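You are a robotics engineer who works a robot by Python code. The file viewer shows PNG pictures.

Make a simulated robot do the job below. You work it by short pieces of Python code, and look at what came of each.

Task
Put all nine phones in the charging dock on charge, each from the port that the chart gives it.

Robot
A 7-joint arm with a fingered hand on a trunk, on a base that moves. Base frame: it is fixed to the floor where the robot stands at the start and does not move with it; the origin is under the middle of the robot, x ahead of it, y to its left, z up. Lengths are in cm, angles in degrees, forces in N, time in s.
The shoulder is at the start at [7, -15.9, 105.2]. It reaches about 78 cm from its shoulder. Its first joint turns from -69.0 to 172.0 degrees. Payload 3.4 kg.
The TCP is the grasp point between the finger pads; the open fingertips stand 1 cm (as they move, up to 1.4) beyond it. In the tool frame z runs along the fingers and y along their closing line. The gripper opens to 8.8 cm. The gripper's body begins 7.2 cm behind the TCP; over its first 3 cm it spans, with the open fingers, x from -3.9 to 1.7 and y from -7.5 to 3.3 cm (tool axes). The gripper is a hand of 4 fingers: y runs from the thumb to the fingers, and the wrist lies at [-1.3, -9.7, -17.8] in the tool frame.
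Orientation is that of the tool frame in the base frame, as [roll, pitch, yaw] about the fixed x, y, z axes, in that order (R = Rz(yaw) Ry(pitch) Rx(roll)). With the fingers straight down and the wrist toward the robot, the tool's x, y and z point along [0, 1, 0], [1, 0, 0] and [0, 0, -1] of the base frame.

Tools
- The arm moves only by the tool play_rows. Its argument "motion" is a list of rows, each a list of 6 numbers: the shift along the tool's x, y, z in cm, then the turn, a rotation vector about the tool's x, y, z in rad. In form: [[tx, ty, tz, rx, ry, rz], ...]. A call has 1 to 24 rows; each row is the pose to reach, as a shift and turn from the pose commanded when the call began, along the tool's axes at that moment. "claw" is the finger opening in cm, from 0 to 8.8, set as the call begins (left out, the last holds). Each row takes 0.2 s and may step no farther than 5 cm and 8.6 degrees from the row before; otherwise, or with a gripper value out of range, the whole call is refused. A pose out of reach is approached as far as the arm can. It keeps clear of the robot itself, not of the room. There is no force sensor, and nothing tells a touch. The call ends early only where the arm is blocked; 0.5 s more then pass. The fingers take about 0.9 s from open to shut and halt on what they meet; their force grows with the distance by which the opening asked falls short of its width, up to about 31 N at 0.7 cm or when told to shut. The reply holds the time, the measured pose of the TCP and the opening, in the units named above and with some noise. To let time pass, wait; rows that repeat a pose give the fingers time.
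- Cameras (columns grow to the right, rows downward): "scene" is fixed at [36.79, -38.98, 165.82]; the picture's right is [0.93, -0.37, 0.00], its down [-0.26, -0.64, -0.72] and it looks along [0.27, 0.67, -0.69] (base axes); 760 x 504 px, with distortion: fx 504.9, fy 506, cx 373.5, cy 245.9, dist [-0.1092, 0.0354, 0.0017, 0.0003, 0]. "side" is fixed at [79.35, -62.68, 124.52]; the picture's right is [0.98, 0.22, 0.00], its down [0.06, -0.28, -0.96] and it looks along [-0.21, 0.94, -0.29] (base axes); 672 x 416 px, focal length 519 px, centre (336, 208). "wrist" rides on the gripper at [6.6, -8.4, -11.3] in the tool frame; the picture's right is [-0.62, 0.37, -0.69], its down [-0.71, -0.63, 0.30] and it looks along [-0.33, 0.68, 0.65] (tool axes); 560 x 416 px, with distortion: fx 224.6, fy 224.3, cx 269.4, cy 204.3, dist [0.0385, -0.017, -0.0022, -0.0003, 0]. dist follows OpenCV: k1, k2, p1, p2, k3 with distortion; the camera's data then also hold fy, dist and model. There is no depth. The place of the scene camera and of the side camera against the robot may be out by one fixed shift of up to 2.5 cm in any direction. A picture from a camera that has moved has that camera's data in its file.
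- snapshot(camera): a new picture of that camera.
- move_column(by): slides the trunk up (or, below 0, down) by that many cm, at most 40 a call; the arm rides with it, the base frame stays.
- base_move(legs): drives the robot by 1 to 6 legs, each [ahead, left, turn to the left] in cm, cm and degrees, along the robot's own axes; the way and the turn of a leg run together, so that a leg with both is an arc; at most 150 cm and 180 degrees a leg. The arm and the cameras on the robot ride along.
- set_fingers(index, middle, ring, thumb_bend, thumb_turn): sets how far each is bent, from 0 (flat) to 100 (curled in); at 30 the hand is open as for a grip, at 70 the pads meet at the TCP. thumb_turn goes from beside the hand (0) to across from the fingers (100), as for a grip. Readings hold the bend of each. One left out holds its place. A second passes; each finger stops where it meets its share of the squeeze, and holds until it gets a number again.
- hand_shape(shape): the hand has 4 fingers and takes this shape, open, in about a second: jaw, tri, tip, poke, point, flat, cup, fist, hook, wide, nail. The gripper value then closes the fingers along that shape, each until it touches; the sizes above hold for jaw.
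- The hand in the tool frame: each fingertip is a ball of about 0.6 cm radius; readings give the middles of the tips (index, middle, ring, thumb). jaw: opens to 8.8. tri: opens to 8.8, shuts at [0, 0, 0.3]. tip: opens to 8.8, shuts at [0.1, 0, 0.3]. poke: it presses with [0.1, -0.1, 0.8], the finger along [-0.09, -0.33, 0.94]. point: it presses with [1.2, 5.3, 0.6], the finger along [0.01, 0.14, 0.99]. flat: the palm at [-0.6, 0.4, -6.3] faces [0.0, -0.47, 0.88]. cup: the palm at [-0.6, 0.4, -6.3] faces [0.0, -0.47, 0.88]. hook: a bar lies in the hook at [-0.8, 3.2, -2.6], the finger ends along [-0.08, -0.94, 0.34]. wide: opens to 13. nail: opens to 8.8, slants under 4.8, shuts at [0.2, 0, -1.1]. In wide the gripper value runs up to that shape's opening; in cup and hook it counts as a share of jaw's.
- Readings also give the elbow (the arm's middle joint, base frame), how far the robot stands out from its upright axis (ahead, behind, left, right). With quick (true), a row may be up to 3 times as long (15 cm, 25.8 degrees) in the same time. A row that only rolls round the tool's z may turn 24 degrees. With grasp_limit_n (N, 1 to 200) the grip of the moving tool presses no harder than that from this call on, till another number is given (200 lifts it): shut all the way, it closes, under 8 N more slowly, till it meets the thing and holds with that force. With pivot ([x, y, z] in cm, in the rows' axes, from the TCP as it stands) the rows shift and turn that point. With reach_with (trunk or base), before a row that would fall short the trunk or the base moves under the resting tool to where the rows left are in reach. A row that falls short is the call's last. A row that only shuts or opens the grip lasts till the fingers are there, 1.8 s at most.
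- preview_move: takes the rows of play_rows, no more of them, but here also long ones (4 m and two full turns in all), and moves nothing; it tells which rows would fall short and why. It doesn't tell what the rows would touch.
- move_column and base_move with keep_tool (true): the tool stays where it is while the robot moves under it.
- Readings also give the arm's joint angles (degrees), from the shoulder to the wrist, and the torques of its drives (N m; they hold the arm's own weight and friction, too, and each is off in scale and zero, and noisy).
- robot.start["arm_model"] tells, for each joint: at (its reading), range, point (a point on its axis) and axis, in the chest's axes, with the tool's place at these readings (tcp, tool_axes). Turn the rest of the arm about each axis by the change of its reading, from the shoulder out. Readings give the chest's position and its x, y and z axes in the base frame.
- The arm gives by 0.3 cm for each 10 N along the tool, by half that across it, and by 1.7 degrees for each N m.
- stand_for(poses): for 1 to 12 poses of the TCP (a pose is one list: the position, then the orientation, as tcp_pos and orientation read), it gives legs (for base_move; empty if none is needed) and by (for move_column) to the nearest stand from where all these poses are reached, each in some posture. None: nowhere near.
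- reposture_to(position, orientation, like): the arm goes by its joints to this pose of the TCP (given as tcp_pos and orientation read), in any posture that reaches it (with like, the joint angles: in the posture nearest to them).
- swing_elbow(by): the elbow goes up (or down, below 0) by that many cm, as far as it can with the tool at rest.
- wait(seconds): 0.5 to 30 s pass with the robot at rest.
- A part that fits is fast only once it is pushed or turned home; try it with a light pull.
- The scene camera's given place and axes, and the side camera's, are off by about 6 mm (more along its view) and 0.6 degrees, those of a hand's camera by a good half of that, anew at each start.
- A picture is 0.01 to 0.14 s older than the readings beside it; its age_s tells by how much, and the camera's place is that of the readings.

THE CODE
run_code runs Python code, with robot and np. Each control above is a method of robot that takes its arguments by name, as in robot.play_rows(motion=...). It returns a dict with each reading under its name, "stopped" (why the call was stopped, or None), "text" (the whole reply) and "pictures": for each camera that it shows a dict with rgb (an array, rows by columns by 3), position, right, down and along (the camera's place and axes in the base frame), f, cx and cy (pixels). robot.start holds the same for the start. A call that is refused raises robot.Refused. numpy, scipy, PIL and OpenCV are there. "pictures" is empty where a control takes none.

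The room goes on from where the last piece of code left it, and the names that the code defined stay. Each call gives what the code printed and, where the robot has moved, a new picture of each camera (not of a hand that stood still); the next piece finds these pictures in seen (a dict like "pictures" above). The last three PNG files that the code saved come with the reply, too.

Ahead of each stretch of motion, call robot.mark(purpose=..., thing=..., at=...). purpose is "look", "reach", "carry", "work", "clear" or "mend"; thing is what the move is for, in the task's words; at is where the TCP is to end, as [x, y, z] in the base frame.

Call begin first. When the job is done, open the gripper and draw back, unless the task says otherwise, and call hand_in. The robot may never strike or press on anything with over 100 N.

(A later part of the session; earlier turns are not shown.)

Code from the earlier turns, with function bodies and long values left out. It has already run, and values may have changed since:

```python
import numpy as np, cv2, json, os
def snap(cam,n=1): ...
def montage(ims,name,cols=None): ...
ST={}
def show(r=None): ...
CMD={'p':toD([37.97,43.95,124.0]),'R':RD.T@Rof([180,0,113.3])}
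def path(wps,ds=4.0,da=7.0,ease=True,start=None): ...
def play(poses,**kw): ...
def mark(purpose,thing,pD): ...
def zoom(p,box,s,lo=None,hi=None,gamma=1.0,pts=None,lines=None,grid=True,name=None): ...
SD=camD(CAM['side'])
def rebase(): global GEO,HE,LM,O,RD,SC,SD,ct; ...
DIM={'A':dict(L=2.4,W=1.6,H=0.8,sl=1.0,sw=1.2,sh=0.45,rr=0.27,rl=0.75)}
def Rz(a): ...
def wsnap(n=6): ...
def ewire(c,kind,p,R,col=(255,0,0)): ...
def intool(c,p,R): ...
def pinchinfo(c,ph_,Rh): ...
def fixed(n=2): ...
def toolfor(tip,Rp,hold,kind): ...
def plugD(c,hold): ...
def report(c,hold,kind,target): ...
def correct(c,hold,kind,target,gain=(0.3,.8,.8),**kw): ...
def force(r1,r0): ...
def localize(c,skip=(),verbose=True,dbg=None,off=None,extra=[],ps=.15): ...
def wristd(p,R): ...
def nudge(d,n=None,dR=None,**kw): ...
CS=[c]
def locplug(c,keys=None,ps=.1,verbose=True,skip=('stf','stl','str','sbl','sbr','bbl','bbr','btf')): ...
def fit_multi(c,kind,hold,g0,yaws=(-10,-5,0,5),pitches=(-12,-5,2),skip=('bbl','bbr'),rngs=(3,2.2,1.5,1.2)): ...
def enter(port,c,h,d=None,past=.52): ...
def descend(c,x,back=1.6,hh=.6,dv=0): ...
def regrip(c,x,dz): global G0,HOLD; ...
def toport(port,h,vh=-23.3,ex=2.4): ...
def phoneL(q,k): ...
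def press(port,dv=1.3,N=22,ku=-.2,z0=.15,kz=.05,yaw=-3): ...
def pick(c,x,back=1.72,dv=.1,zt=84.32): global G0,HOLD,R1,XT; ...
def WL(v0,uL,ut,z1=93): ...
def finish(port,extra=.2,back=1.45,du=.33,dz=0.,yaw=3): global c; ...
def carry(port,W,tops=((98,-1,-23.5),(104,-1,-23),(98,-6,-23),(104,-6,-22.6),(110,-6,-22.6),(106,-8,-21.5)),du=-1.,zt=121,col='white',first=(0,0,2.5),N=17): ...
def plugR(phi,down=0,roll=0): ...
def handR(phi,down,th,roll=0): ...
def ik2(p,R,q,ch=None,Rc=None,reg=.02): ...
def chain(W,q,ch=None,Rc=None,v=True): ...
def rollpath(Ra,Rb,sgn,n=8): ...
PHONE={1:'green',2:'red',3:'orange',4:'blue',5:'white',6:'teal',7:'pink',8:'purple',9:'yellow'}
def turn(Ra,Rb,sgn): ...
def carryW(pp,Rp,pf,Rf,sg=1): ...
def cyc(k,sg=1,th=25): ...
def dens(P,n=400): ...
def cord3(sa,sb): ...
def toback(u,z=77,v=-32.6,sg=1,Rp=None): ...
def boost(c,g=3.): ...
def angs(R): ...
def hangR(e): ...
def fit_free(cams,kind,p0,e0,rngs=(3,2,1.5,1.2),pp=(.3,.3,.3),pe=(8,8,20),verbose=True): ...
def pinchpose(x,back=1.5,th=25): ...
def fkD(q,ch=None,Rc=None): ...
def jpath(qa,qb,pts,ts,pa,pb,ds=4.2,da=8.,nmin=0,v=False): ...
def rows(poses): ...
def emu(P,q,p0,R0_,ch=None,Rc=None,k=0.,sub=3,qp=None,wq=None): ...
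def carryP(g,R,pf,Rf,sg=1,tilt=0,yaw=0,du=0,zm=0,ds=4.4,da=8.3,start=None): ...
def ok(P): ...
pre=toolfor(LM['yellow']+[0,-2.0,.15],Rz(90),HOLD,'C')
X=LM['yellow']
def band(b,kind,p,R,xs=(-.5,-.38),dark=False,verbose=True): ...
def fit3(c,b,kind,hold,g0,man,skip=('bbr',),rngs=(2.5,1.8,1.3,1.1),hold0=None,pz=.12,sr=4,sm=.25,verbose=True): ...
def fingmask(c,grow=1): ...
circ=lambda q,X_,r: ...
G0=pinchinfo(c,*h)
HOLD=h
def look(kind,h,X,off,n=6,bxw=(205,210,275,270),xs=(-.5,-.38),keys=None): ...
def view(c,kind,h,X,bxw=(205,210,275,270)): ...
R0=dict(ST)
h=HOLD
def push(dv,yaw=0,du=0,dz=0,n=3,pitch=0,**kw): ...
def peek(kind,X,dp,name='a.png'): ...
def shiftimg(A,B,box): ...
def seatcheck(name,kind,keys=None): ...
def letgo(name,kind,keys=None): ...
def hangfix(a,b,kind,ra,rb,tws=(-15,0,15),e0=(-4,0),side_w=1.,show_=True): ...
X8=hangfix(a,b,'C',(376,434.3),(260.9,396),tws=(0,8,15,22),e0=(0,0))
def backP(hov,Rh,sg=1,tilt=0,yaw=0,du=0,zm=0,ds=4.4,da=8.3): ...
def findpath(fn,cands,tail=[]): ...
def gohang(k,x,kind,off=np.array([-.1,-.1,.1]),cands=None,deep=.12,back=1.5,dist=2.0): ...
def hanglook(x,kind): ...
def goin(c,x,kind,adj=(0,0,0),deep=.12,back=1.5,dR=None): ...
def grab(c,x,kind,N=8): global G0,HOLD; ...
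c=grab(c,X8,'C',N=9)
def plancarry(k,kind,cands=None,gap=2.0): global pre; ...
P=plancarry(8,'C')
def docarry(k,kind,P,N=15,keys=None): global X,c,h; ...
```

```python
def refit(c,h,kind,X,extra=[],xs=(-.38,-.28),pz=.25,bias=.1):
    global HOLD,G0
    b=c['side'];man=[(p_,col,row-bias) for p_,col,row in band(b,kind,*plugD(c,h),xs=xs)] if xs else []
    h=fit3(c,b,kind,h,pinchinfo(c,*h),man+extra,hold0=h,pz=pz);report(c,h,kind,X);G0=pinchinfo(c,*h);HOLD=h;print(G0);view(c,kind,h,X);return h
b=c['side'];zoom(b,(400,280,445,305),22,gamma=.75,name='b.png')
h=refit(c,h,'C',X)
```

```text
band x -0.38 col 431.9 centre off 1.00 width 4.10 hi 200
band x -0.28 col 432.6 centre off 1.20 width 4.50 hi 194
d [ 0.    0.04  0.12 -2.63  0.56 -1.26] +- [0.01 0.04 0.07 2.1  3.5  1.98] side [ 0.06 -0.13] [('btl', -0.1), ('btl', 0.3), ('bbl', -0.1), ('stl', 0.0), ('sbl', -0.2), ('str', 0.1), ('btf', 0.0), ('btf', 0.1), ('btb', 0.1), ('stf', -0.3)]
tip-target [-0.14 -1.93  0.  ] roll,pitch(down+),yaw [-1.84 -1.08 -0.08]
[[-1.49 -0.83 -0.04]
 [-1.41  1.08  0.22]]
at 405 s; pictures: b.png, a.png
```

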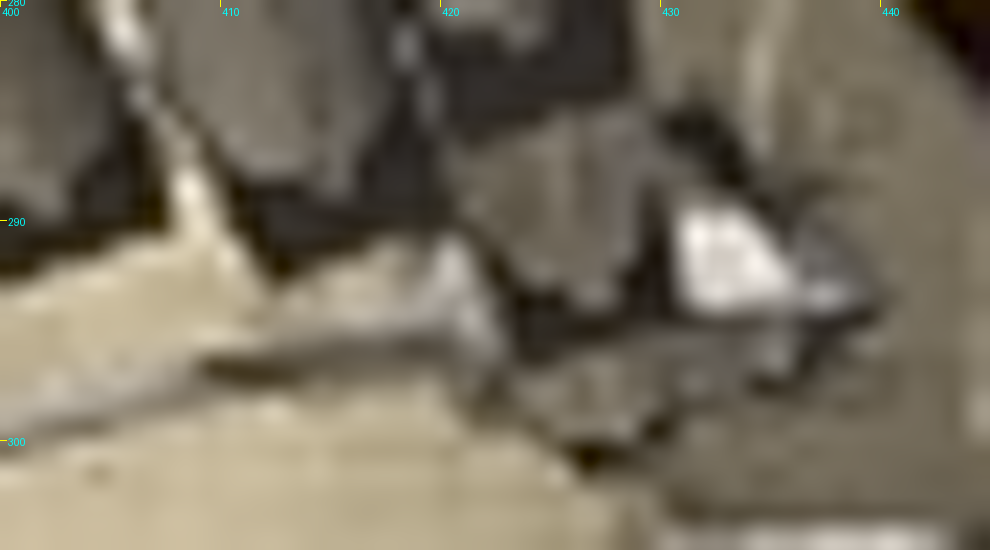

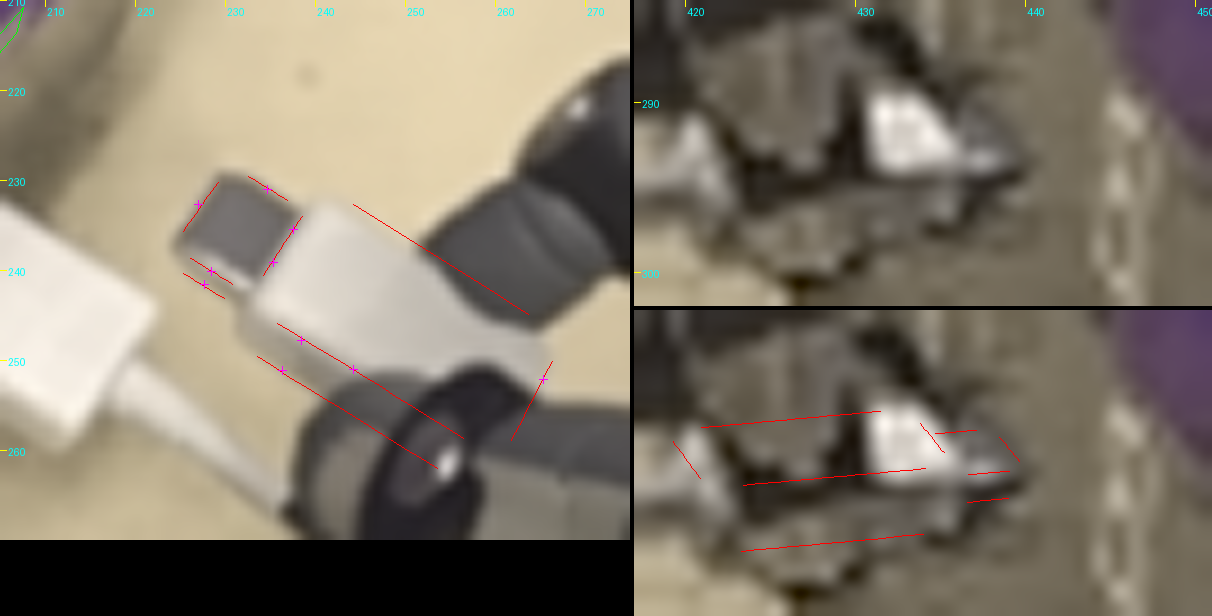

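```python
h=refit(c,h,'C',X,extra=[(np.array([-2.1,0,.31]),421.4,293.1),(np.array([-2.7,0,0]),415.,295.4)])
def near(k,kind,gap=.25,gain=(.4,.8,.8),keys=None,xs=(-.36,-.28)):
    global R0,c,h
    gg=correct(c,h,kind,X+[0,-gap,0],gain=gain);print('move',gg[0]-CMD['p'])
    mark('work','%s plug into the %s phone'%('USB-C' if kind=='C' else 'round',PHONE[k]),gg[0]+[0,gap+DIM[kind]['sl'],0])
    play(path([gg],ds=.7,da=3));show();R0=dict(ST);relook(kind,keys,xs)
def relook(kind,keys=None,xs=(-.36,-.28)):
    global c
    c=localize(wsnap(6),off=c['off'])
    if keys: c=locplug(c,keys=keys)
    b=dict(SD);s=snap('side',10);b['avg']=s['avg'];b['rgb']=s['rgb'];b.pop('_f32',None);c['side']=b;CS.append(c)
    print('same hold:',end=' ');report(c,h,kind,X)
    if kind=='C': band(b,kind,*plugD(c,h),xs=xs)
    h1=fit3(c,b,kind,h,G0,[],hold0=h,pz=.02,sr=1);report(c,h1,kind,X);view(c,kind,h,X)
near(8,'C',keys=[8,9,'yellow'])
```

```text
band x -0.38 col 432.0 centre off 0.10 width 4.30 hi 198
band x -0.28 col 432.7 centre off 0.25 width 4.40 hi 195
d [-0.01  0.02  0.03 -0.38 -1.34  0.68] +- [0.02 0.01 0.02 0.   0.   0.  ] side [ 0.06 -0.11 -0.18  0.33] [('btl', -0.1), ('btl', 0.2), ('bbl', -0.1), ('stl', 0.0), ('sbl', -0.2), ('str', 0.2), ('btf', -0.1), ('btf', -0.0), ('btb', 0.4), ('stf', -0.0)]
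tip-target [-0.15 -1.91  0.02] roll,pitch(down+),yaw [-2.25 -2.4   0.64]
[[-1.52 -0.81 -0.01]
 [-1.41  1.1   0.26]]
move [0.13 1.67 0.06]
t 406.5 tcpD [19.26 -2.71 92.57] ori [-179.2, -23.0, 20.9] open 0.42 stopped None 
 q [104.0, 57.6, 53.5, 83.3, 55.7, 70.0, -41.4] tau [12.89, -1.55, 4.65, -1.58, -0.51, 0.15, -0.12] 
 tips [[0.07, 0.87, 0.42], [-0.69, -0.15, -4.84], [-2.12, -0.35, -5.52], [0.07, -0.97, 0.33]] bend [66.0, 100.0, 100.0, 68.0, 100.0] elbow [ 17.01 -36.83 119.76] chest [7.51, 18.53, 117.29]
loc +- [0.03 0.02 0.03] pts 1/1 edges 13/14 | tcp [19.27 -2.74 92.4 ] off [-0.01  0.1  -0.1 ] [-0.03 -0.03  0.18]
with plugs 18 shift [ 0.   -0.01  0.01] +- [0.02 0.01 0.01] off [-0.02  0.1  -0.09]
same hold: tip-target [ 0.13 -0.34 -0.17] roll,pitch(down+),yaw [-1.62 -0.18  0.18]
band x -0.36 col 443.7 centre off -0.40 width 4.30 hi 195
band x -0.28 col 444.3 centre off -0.15 width 3.80 hi 190
d [ 0.01 -0.06  0.    0.04 -0.96 -0.6 ] +- [0.01 0.04 0.02 0.94 3.22 2.07] side [] [('btl', 0.1), ('bbl', 0.1), ('stl', -0.1), ('sbl', -0.2), ('str', 0.2), ('btf', 0.0), ('btf', 0.0), ('stf', -0.1)]
tip-target [ 0.13 -0.41 -0.19] roll,pitch(down+),yaw [-1.57 -1.15 -0.39]
at 406 s; pictures: scene, wrist, side, a.png
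```

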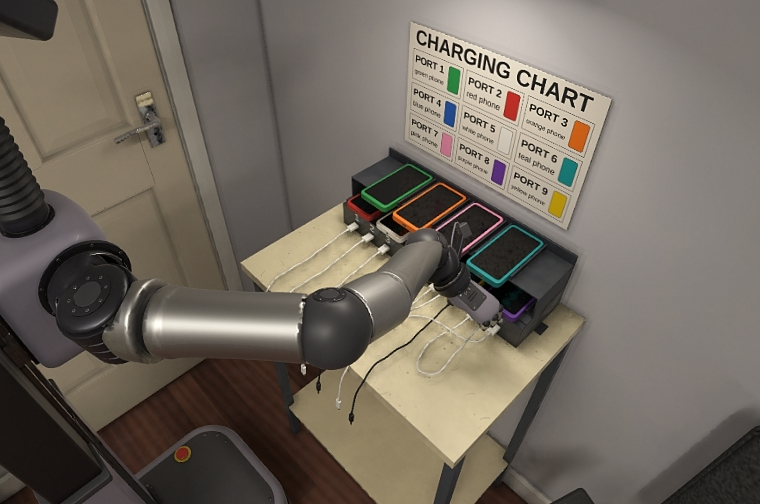

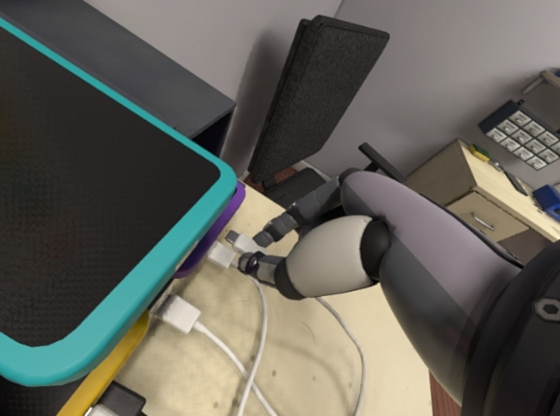

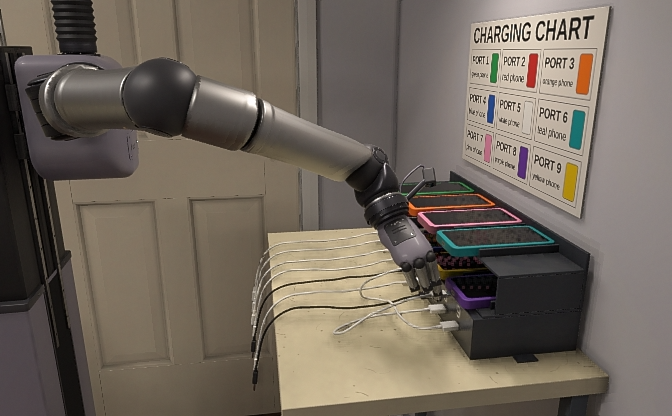

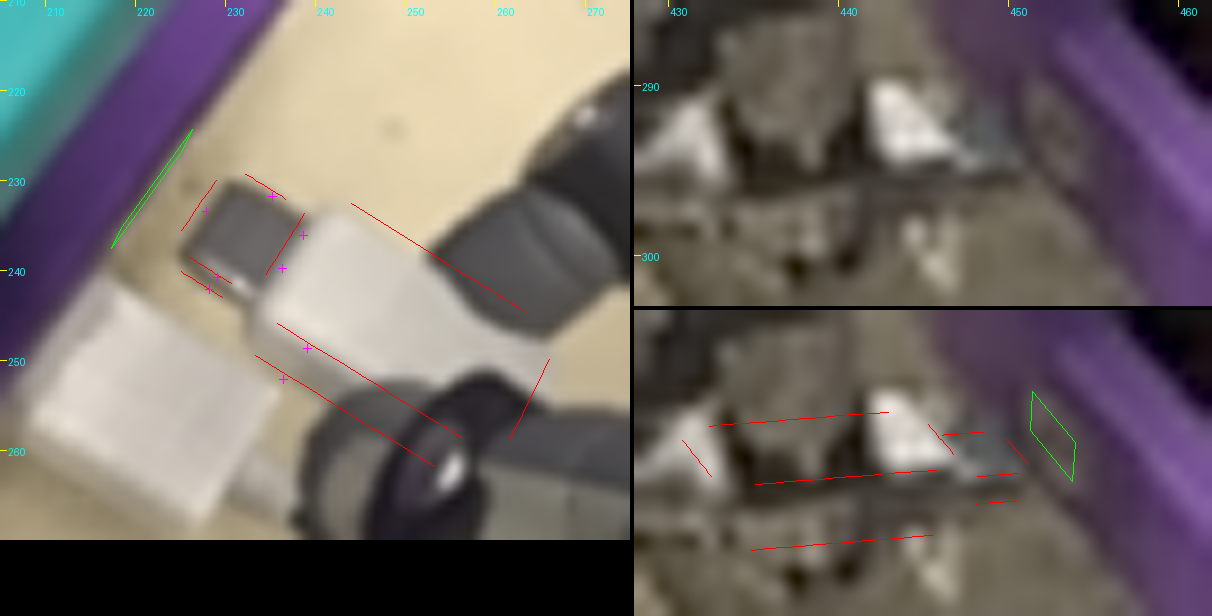

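```python
h=fit3(c,c['side'],'C',h,G0,[],hold0=h,pz=.02,sr=1,verbose=False);HOLD=h;G0=pinchinfo(c,*h)
nudge([-.09,.28,.10],n=2);R0=dict(ST);relook('C',[8,9,'yellow'])
```

```text
loc +- [0.02 0.01 0.02] pts 1/2 edges 14/15 | tcp [19.24 -2.54 92.52] off [ 0.05  0.03 -0.07] [-0.03  0.16  0.24]
with plugs 18 shift [ 0.01 -0.    0.01] +- [0.02 0.01 0.01] off [ 0.05  0.02 -0.07]
same hold: tip-target [ 0.1  -0.21 -0.07] roll,pitch(down+),yaw [-1.37 -1.11 -0.35]
band x -0.36 col 444.5 centre off -0.30 width 1.70 hi 182
band x -0.28 col 445.1 centre off -0.25 width 1.60 hi 131
d [ 0.16 -0.04  0.   -0.15 -1.28  0.43] +- [0.02 0.02 0.02 0.98 3.33 1.94] side [] [('btl', 0.3), ('bbl', 0.3), ('sbl', -0.4), ('btr', -0.0), ('str', -0.0), ('btf', -0.2), ('btf', 0.0), ('btb', 0.0)]
tip-target [ 0.03 -0.41 -0.08] roll,pitch(down+),yaw [-1.53 -2.38  0.12]
at 408 s; pictures: scene, wrist, side, a.png
```

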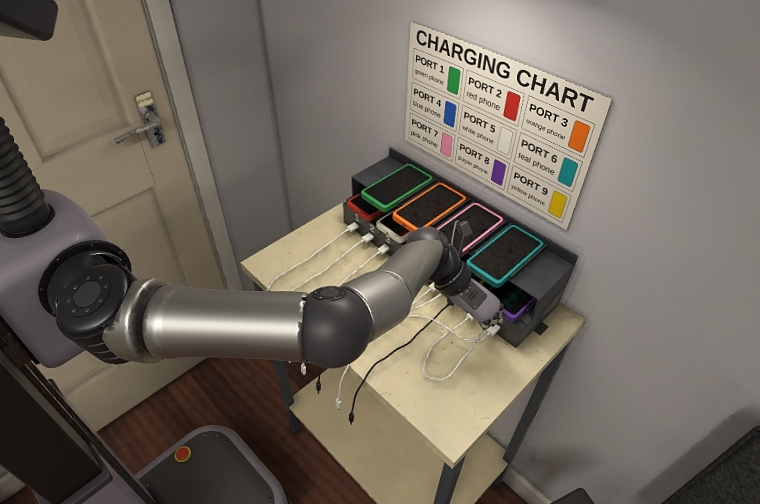

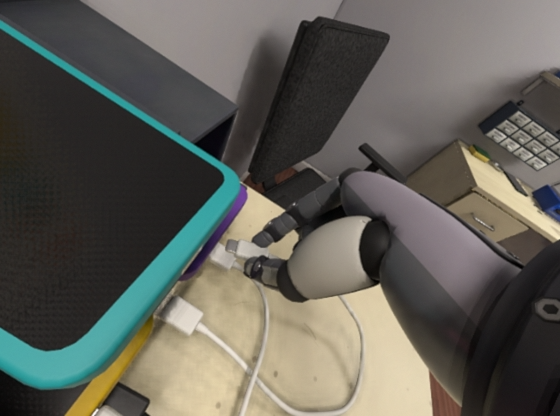

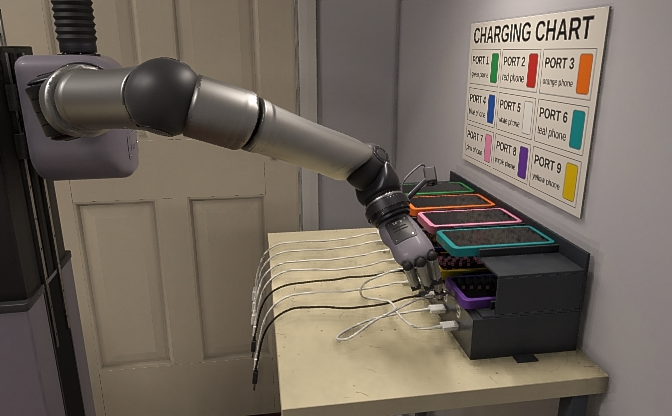

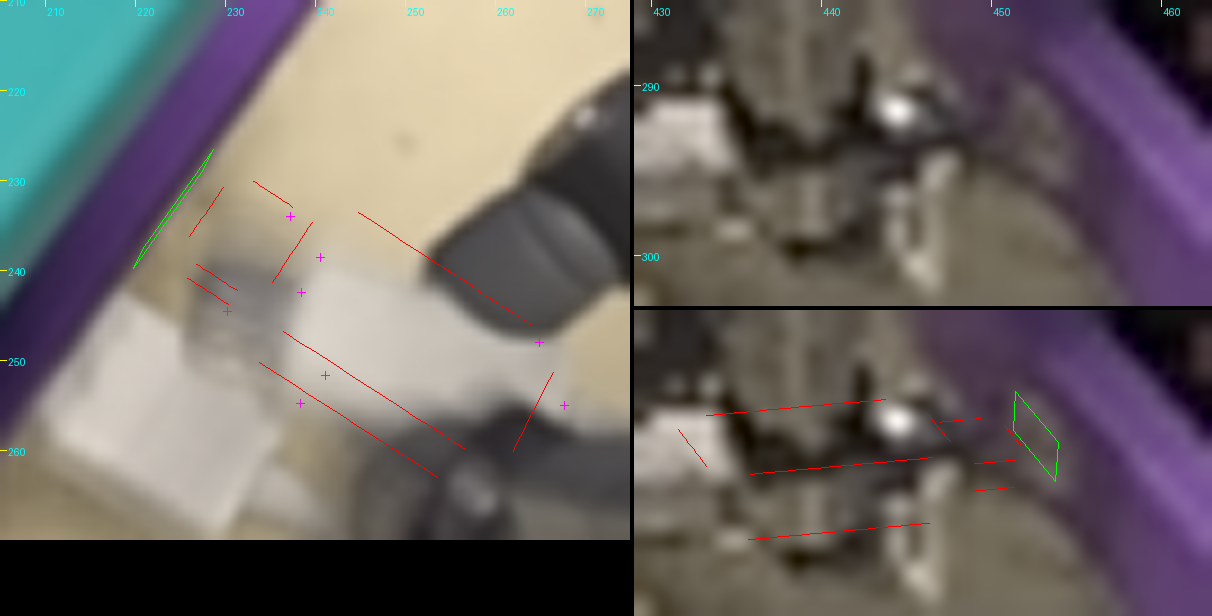

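```python
c=wsnap(4);a,b=fixed(8);print(robot.snapshot(camera='side').keys())
r=robot.snapshot(camera='wrist');print({k:v for k,v in r.items() if k!='pictures'})
montage([zoom(c,(205,205,295,285),7,gamma=.9),zoom(b,(420,280,460,305),16,gamma=.75)],'a.png',2)
```

```text
dict_keys(['stopped', 'text', 'taken', 'pictures'])
{'stopped': None, 'text': 'taken', 'taken': ''}
at 408 s; pictures: a.png
```

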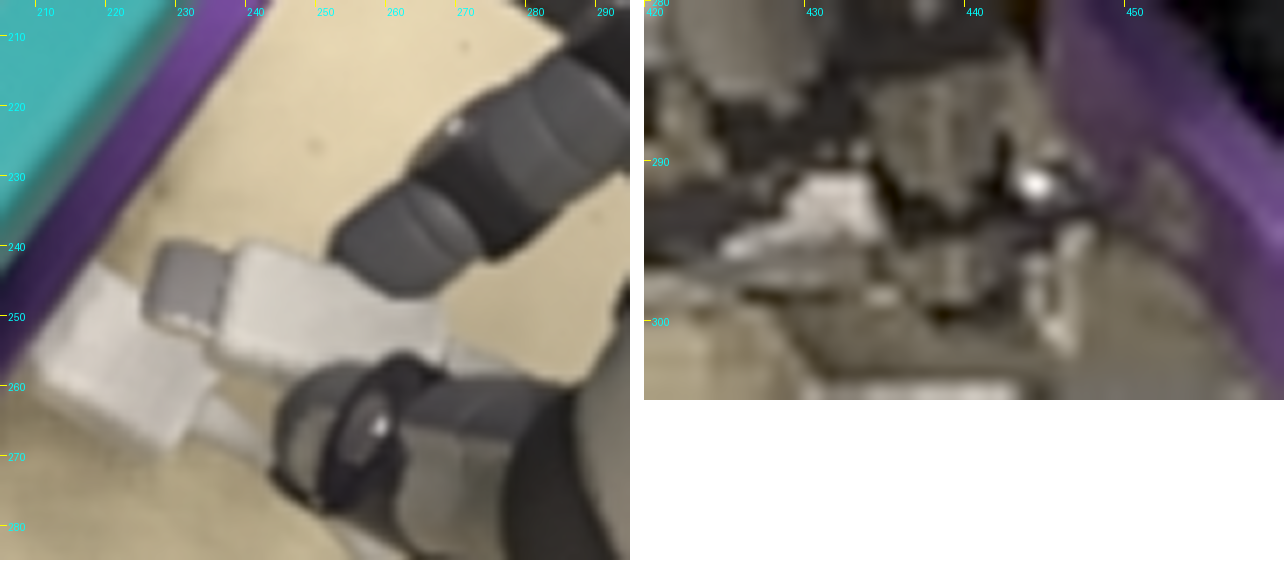

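```python
mark('mend','USB-C plug of the port 8 cable, turned in the pinch',CMD['p'])
play([(CMD['p']+[0,-.15,0],CMD['R'])]*2,claw=0,grasp_limit_n=7);show()
c=wsnap(4);a,b=fixed(8)
montage([zoom(c,(205,205,295,285),7,gamma=.9),zoom(b,(420,280,460,305),16,gamma=.75)],'a.png',2)
```

```text
t 408.8 tcpD [19.28 -2.74 92.65] ori [-179.3, -23.0, 20.9] open 0.35 stopped None 
 q [104.2, 57.7, 53.5, 83.5, 55.8, 70.3, -41.3] tau [12.26, -1.89, 4.84, -1.95, -0.42, 0.05, -0.19] 
 tips [[0.07, 0.87, 0.42], [-0.69, -0.15, -4.84], [-2.12, -0.35, -5.52], [0.1, -1.16, 0.26]] bend [65.0, 100.0, 100.0, 67.0, 100.0] elbow [ 17.5  -36.82 120.  ] chest [7.51, 18.52, 117.29]
at 409 s; pictures: scene, wrist, side, a.png
```

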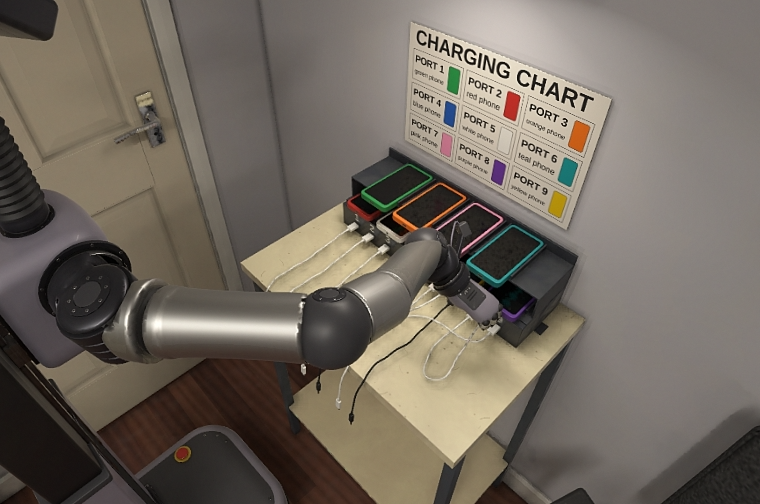

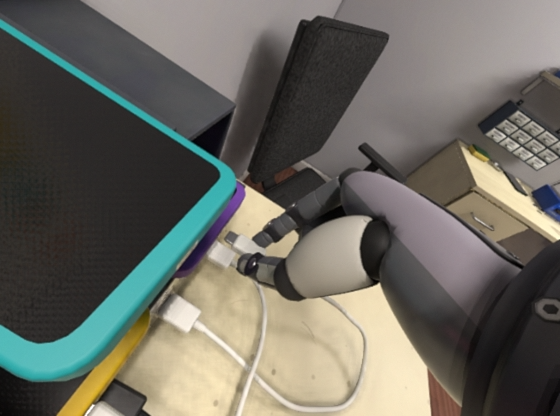

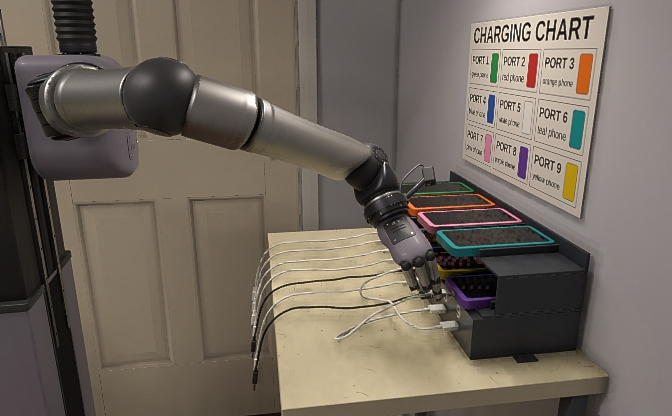

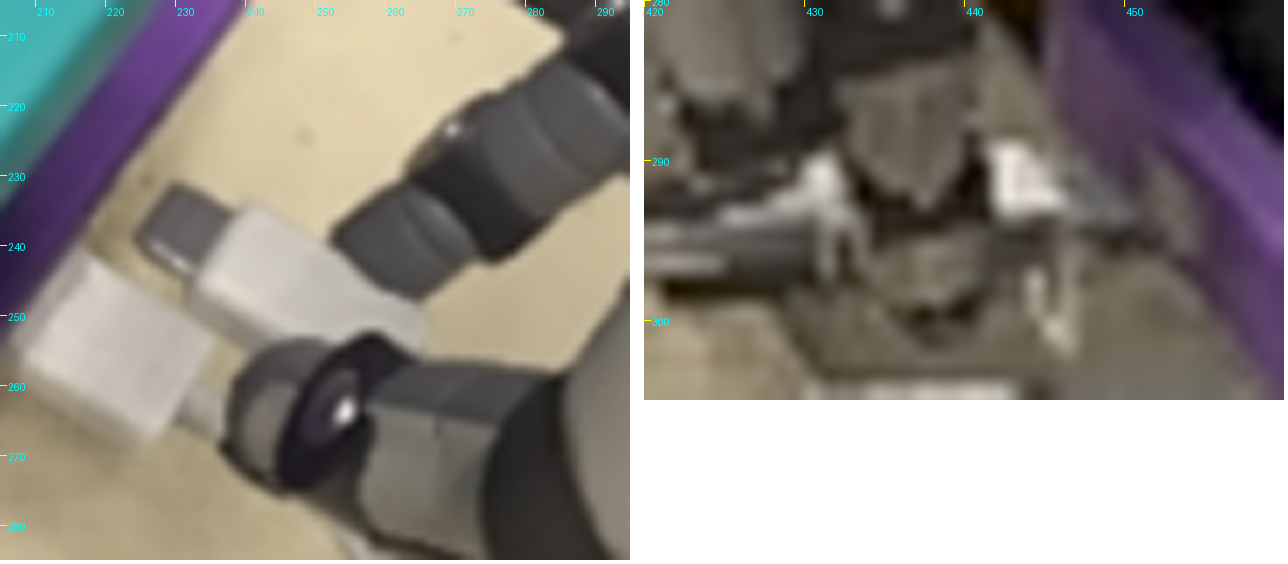

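```python
c['off']=np.array([.03,.02,-.05]);relook('C',[8,9,'yellow']);h=refit(c,h,'C',X,xs=(-.36,-.28),pz=.1)
```

```text
loc +- [0.03 0.01 0.02] pts 1/1 edges 13/15 | tcp [19.19 -2.75 92.54] off [-0.   -0.04 -0.06] [-0.01  0.06  0.21]
with plugs 18 shift [ 0.01 -0.    0.  ] +- [0.02 0.01 0.01] off [-0.   -0.04 -0.06]
same hold: tip-target [ 0.06 -0.42 -0.06] roll,pitch(down+),yaw [-1.49 -1.15 -0.39]
band x -0.36 col 442.9 centre off -0.65 width 4.20 hi 198
band x -0.28 col 443.5 centre off -0.55 width 4.40 hi 188
d [-0.01  0.01  0.    0.35  1.06  0.29] +- [0.02 0.01 0.02 0.02 0.   0.  ] side [] [('btl', 0.1), ('btl', 0.0), ('bbl', -0.1), ('stl', -0.0), ('sbl', -0.2), ('str', 0.3), ('btf', 0.0), ('btf', -0.0), ('btb', 0.1), ('stf', -0.2)]
tip-target [-0.04 -0.42 -0.06] roll,pitch(down+),yaw [-1.14 -0.08 -0.12]
band x -0.36 col 442.9 centre off -0.65 width 4.20 hi 198
band x -0.28 col 443.5 centre off -0.55 width 4.40 hi 188
d [-0.01 -0.01 -0.06  4.24 -0.62  4.04] +- [0.01 0.04 0.05 2.08 2.61 1.63] side [ 0.1  -0.03] [('btl', -0.4), ('btl', 0.1), ('bbl', 0.2), ('stl', 0.1), ('sbl', -0.3), ('str', 0.0), ('btf', 0.3), ('btf', -0.1), ('btb', 0.3), ('btb', -0.8), ('stf', -0.0)]
tip-target [-0.11 -0.41  0.01] roll,pitch(down+),yaw [ 2.65 -1.8   3.64]
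[[-1.53 -0.85  0.06]
 [-1.42  1.18  0.15]]
at 409 s; pictures: a.png
```

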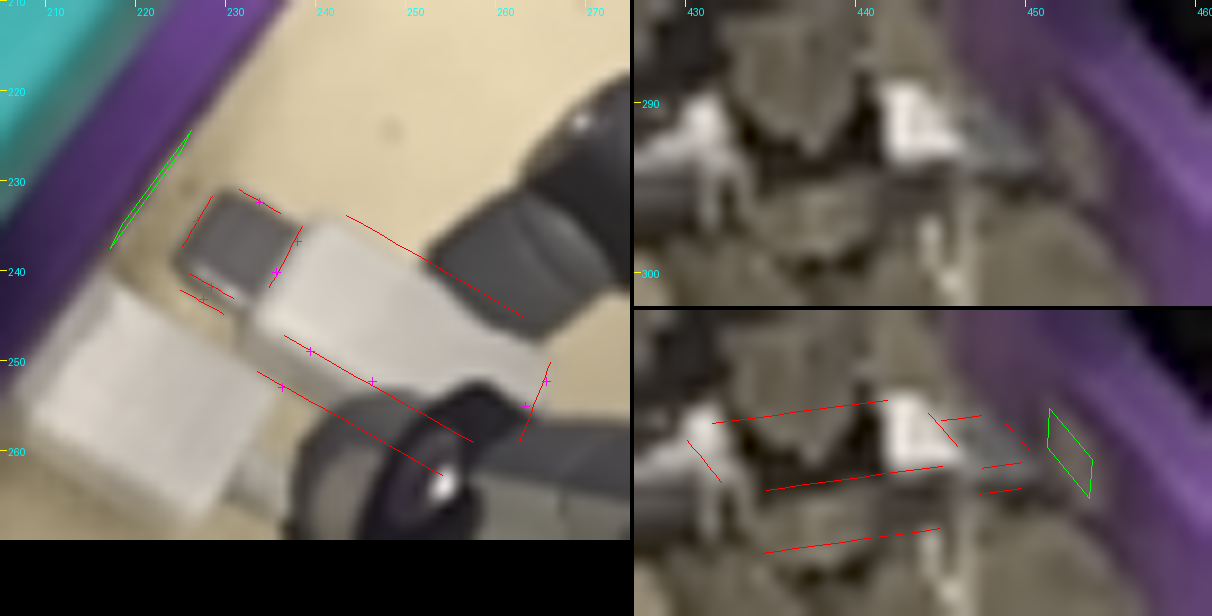

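```python
mark('work','USB-C plug into the purple phone',CMD['p']+[0,1.1,0]);R0=dict(ST)
p0=CMD['p'].copy();R_=CMD['R'].copy()
play([(p0+[.07,.22,.01],R_),(p0+[.07,.45,.01],R_),(p0+[.06,.7,.01],R_),(p0+[.04,.95,.01],R_)]);print('F',force(ST,R0),'adv',ST['p']-R0['p'],ST['fingertips'])
c1=peek('C',X,.2)
```

```text
F [-0.39  4.59 -0.82] adv [0.06 0.86 0.07] [[0.07, 0.87, 0.42], [-0.69, -0.15, -4.84], [-2.12, -0.35, -5.52], [0.01, -1.07, 0.32]]
at 410 s; pictures: scene, wrist, side, a.png
```

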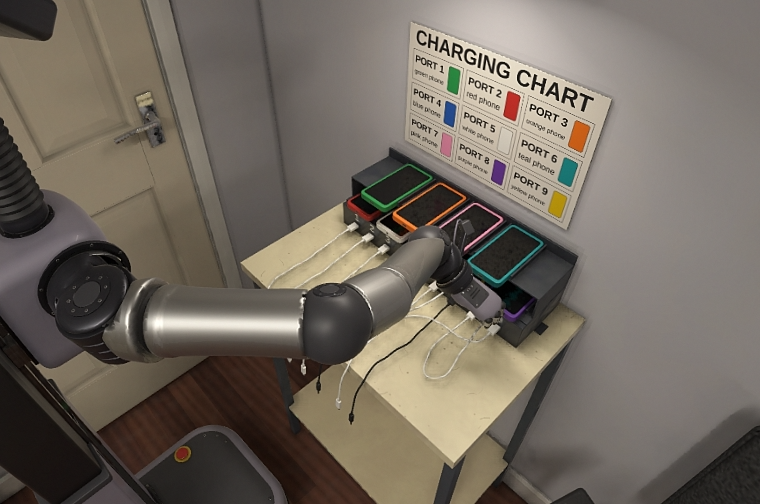

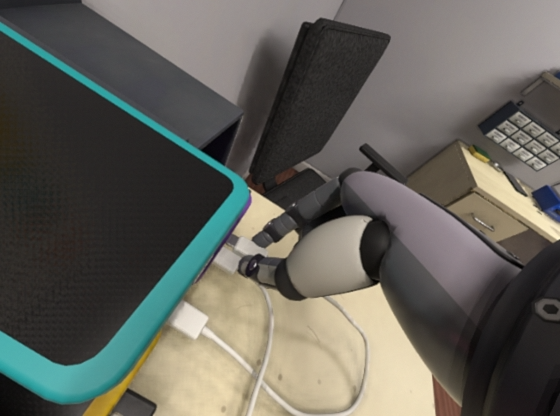

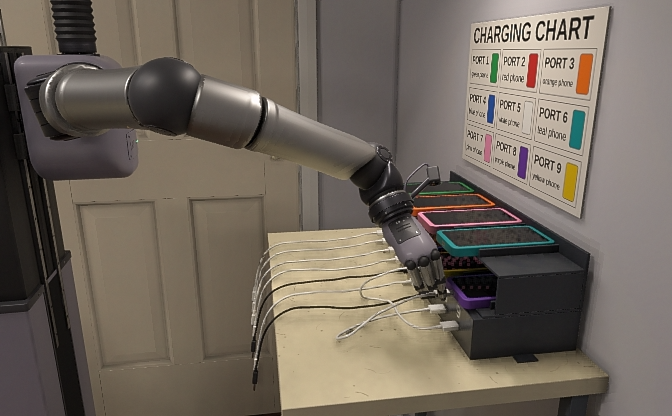

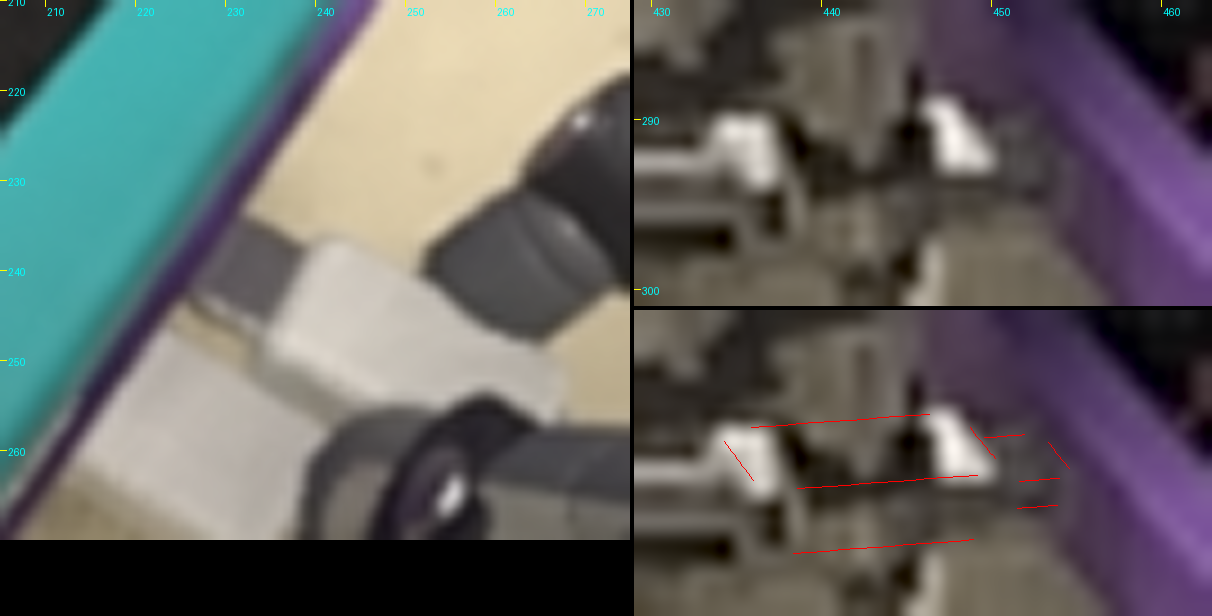

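```python
push(.55,yaw=-3,du=-.1,dz=-.03,claw=0,grasp_limit_n=13);c1=peek('C',X,.3)
```

```text
F [-2.17  6.65 -0.64] adv [0.01 1.17 0.18] open 0.37 tips [0.28, 0.77, 0.37] [-0.52, -0.68, 0.16]
at 411 s; pictures: scene, wrist, side, a.png
```

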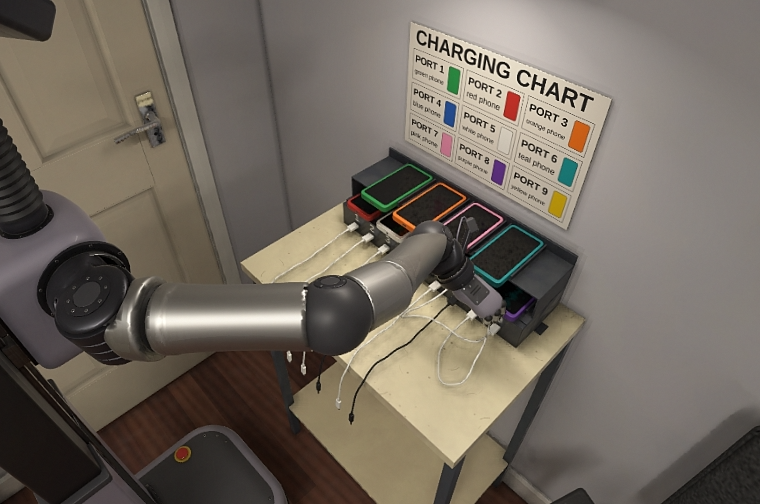

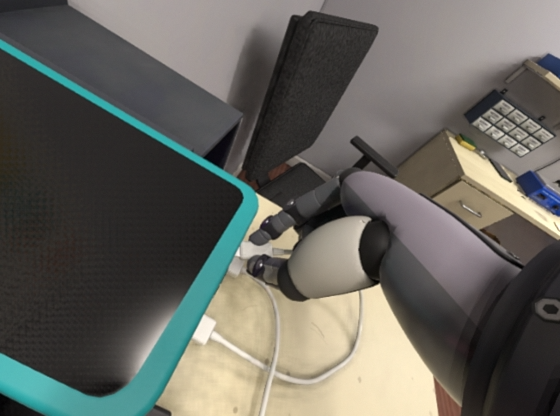

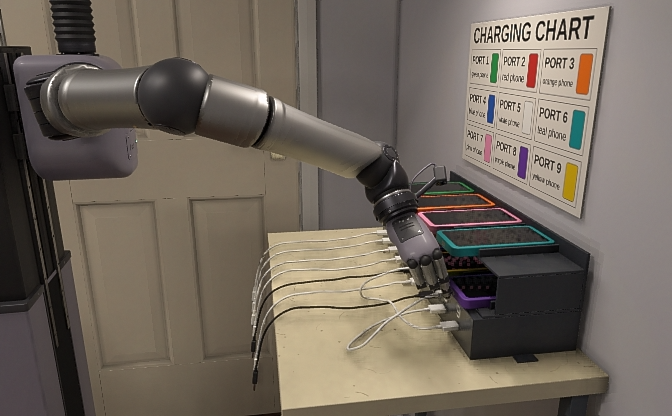

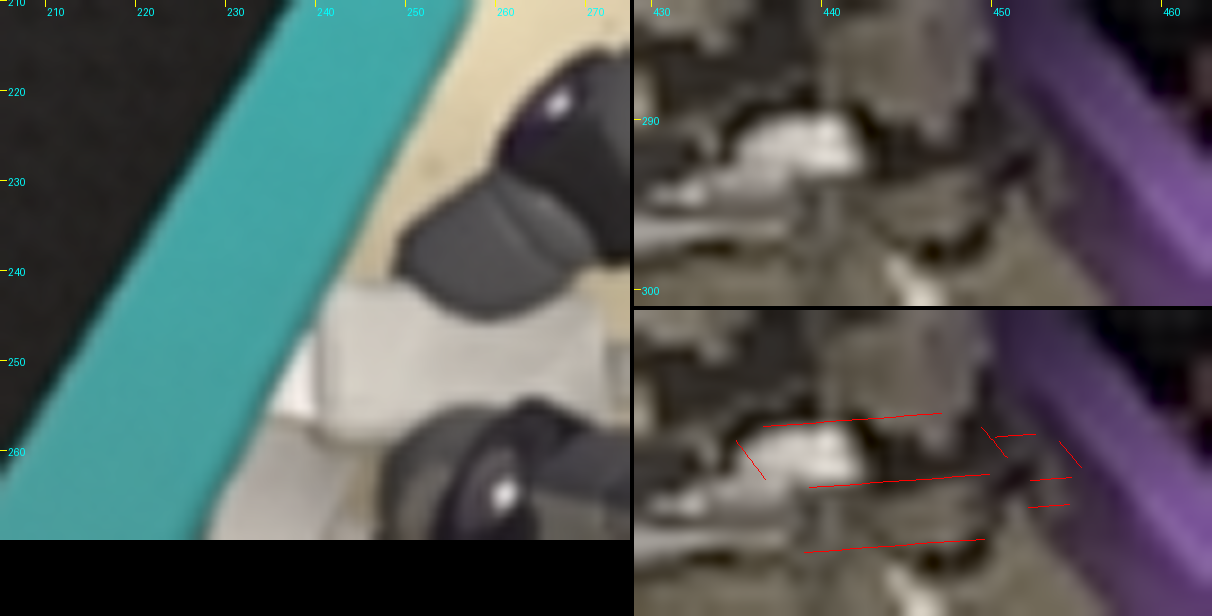

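```python
mark('mend','USB-C plug of the port 8 cable, skewed at the socket',CMD['p']+[0,-1.6,0])
push(-1.55,yaw=3,du=.06,dz=.02,n=4,claw=0,grasp_limit_n=6)
c['off']=np.array([.03,0,-.05]);relook('C',[8,9,'yellow'])
```

```text
F [-0.38 -1.01  1.19] adv [-0.19 -0.03  0.22] open 0.44 tips [0.08, 0.8, 0.44] [0.29, -0.97, 0.27]
loc +- [0.01 0.01 0.01] pts 1/1 edges 15/17 | tcp [19.1  -2.84 92.66] off [-0.08 -0.07  0.06] [ 0.14  0.19 -0.12]
with plugs 19 shift [-0.01 -0.01  0.02] +- [0.02 0.01 0.01] off [-0.1  -0.08  0.07]
same hold: tip-target [-0.2  -0.49  0.16] roll,pitch(down+),yaw [ 2.77 -1.98  3.33]
band x -0.36 col 442.2 centre off 1.00 width 4.10 hi 181
band x -0.28 col 442.7 centre off 1.25 width 4.40 hi 185
d [ 0.18  0.04 -0.   -0.75  9.47 -9.66] +- [0.02 0.05 0.02 1.21 2.97 3.03] side [] [('btl', 0.1), ('bbl', -0.2), ('stl', 0.7), ('btr', 0.0), ('str', -0.5), ('btf', 0.4), ('btf', -0.1), ('btb', -0.7), ('stf', -0.0)]
tip-target [ 0.22 -0.64 -0.16] roll,pitch(down+),yaw [ 1.54  7.87 -5.97]
at 412 s; pictures: scene, wrist, side, a.png
```

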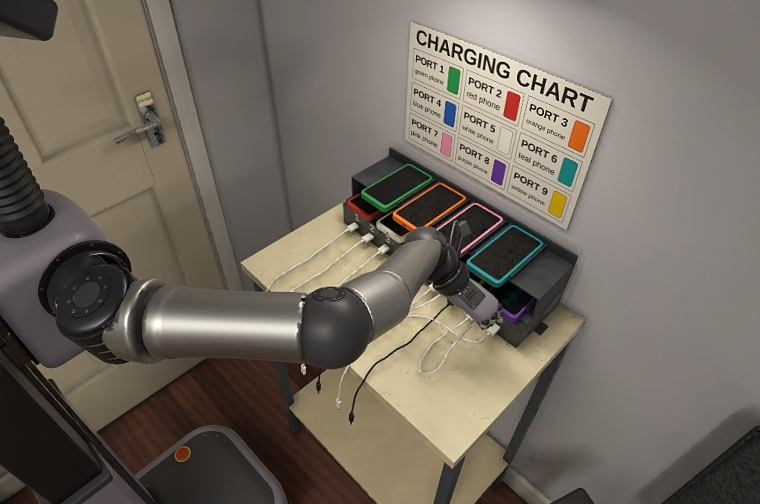

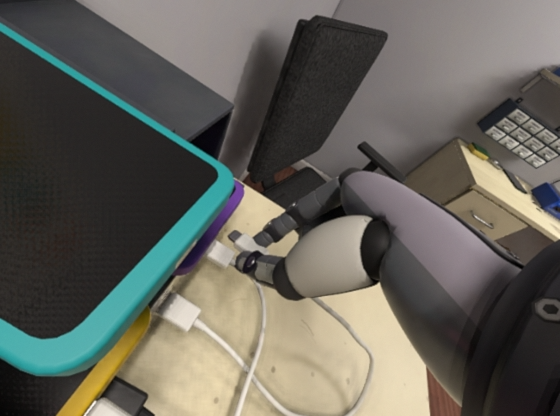

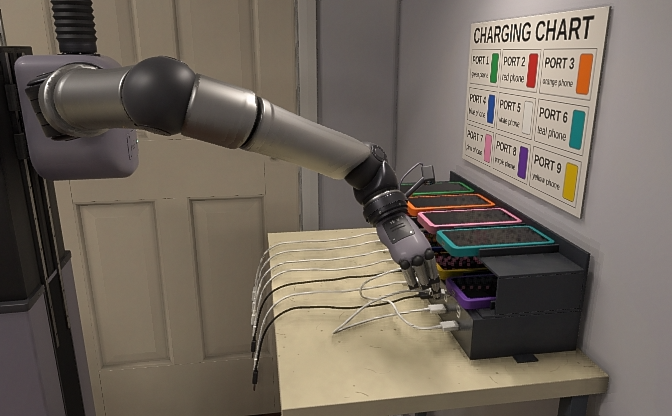

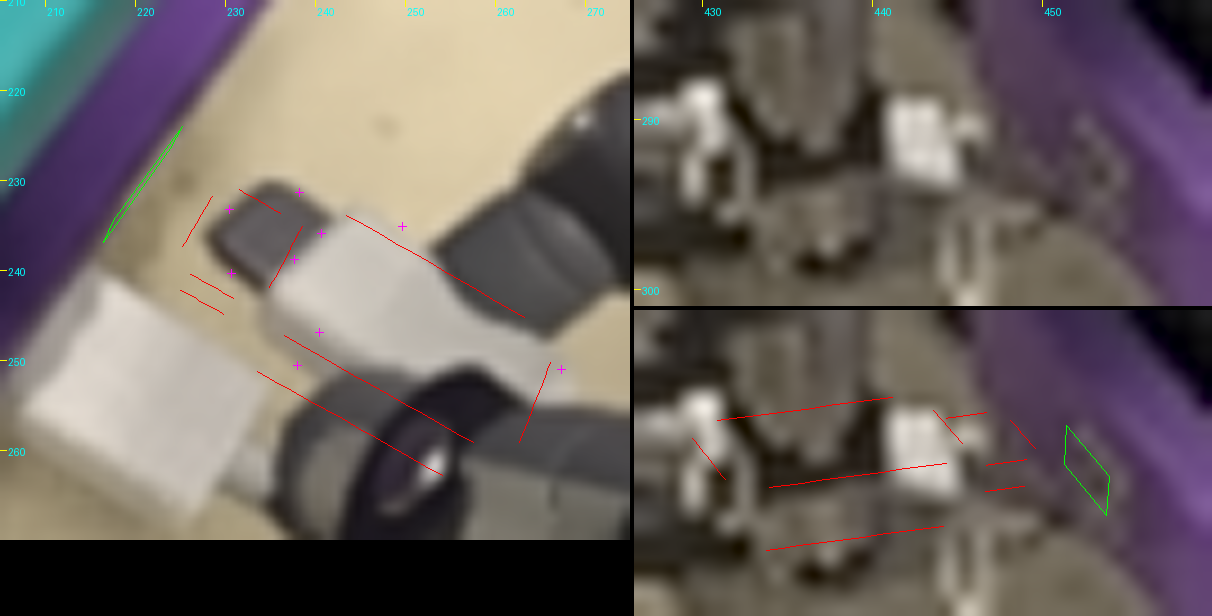

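```python
h=fit3(c,c['side'],'C',h,G0,[],hold0=h,pz=.02,sr=1,verbose=False)
h=refit(c,h,'C',X,xs=(-.36,-.28),pz=.1,bias=.2,extra=[(np.array([-2.1,0,.31]),430.3,289.7)])
zoom(c['side'],(412,280,457,305),22,gamma=.75,name='b.png',lines=ewire(c['side'],'C',*plugD(c,h)))
```

```text
band x -0.36 col 442.1 centre off -0.75 width 4.00 hi 181
band x -0.28 col 442.7 centre off -0.60 width 4.30 hi 185
d [ 0.03 -0.06 -0.09 -1.6  -0.37 -0.93] +- [0.01 0.04 0.02 2.28 1.41 1.87] side [ 0.12 -0.03  0.04] [('btl', -0.0), ('bbl', -0.2), ('stl', 1.0), ('sbl', -0.9), ('btr', 0.3), ('str', 0.0), ('btf', 0.3), ('btf', -0.2), ('stf', -0.0)]
tip-target [ 0.2  -0.65 -0.05] roll,pitch(down+),yaw [-0.19  7.51 -6.91]
[[-1.22 -0.74 -0.12]
 [-1.32  1.02  0.15]]
at 412 s; pictures: a.png, b.png
```

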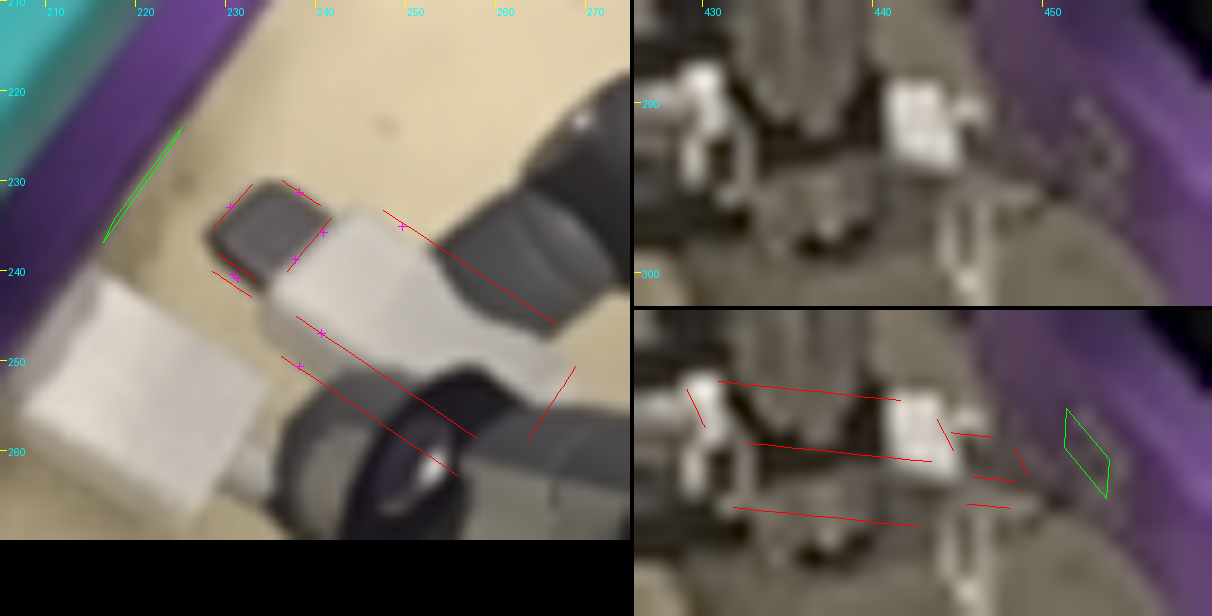

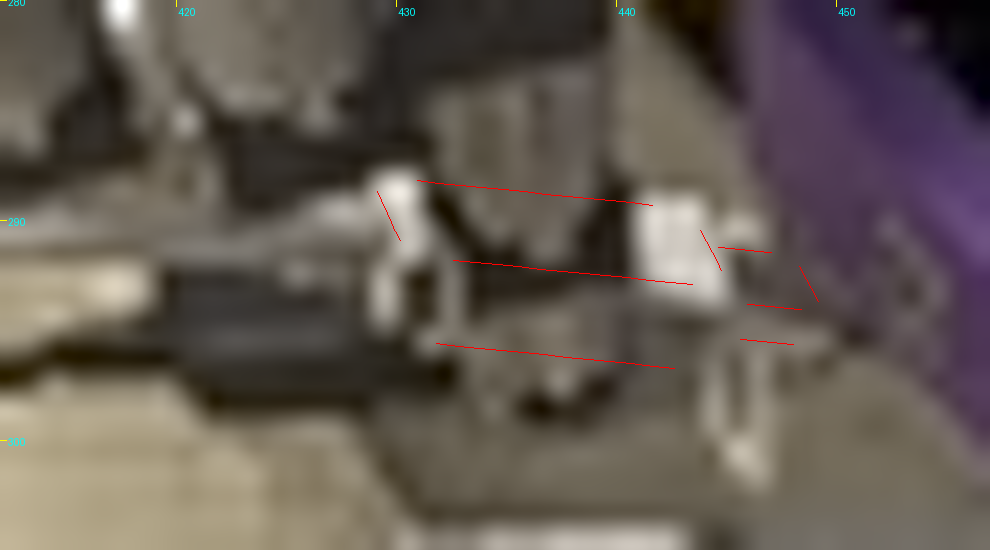

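```python
near(8,'C',gap=.2,gain=(0,.85,.7),keys=[8,9,'yellow'])
```

```text
move [-0.01  0.39 -0.2 ]
t 413.5 tcpD [18.98 -2.36 92.39] ori [-180.0, -29.3, 25.9] open 0.47 stopped None 
 q [104.7, 61.6, 51.8, 89.1, 47.0, 64.5, -36.2] tau [11.24, -2.51, 4.86, -1.9, -0.48, -0.03, -0.12] 
 tips [[0.08, 0.8, 0.44], [-0.69, -0.15, -4.84], [-2.12, -0.35, -5.52], [0.06, -0.96, 0.31]] bend [66.0, 100.0, 100.0, 67.0, 100.0] elbow [ 18.6  -38.32 119.39] chest [7.39, 18.45, 117.26]
loc +- [0.02 0.03 0.03] pts 0/1 edges 26/26 | tcp [18.88 -2.56 92.44] off [-0.3  -0.19  0.05] [-0.08  0.06  0.16]
with plugs 18 shift [-0.02 -0.    0.01] +- [0.02 0.01 0.01] off [-0.3  -0.2   0.07]
same hold: tip-target [-0.2  -0.32 -0.01] roll,pitch(down+),yaw [-0.5   1.35 -1.85]
band x -0.36 col 443.1 centre off 0.20 width 2.90 hi 163
band x -0.28 col 443.6 centre off 0.55 width 3.40 hi 219
d [-0.01 -0.14  0.   -0.56 -1.56 -2.78] +- [0.01 0.04 0.02 1.17 2.77 2.22] side [] [('btl', 0.3), ('bbl', 0.0), ('stl', 0.0), ('sbl', -0.3), ('btf', -0.2), ('btf', 0.1), ('btb', -0.0), ('stf', 0.1)]
tip-target [-0.24 -0.41 -0.04] roll,pitch(down+),yaw [-1.09 -0.25 -4.61]
at 414 s; pictures: scene, wrist, side, a.png
```

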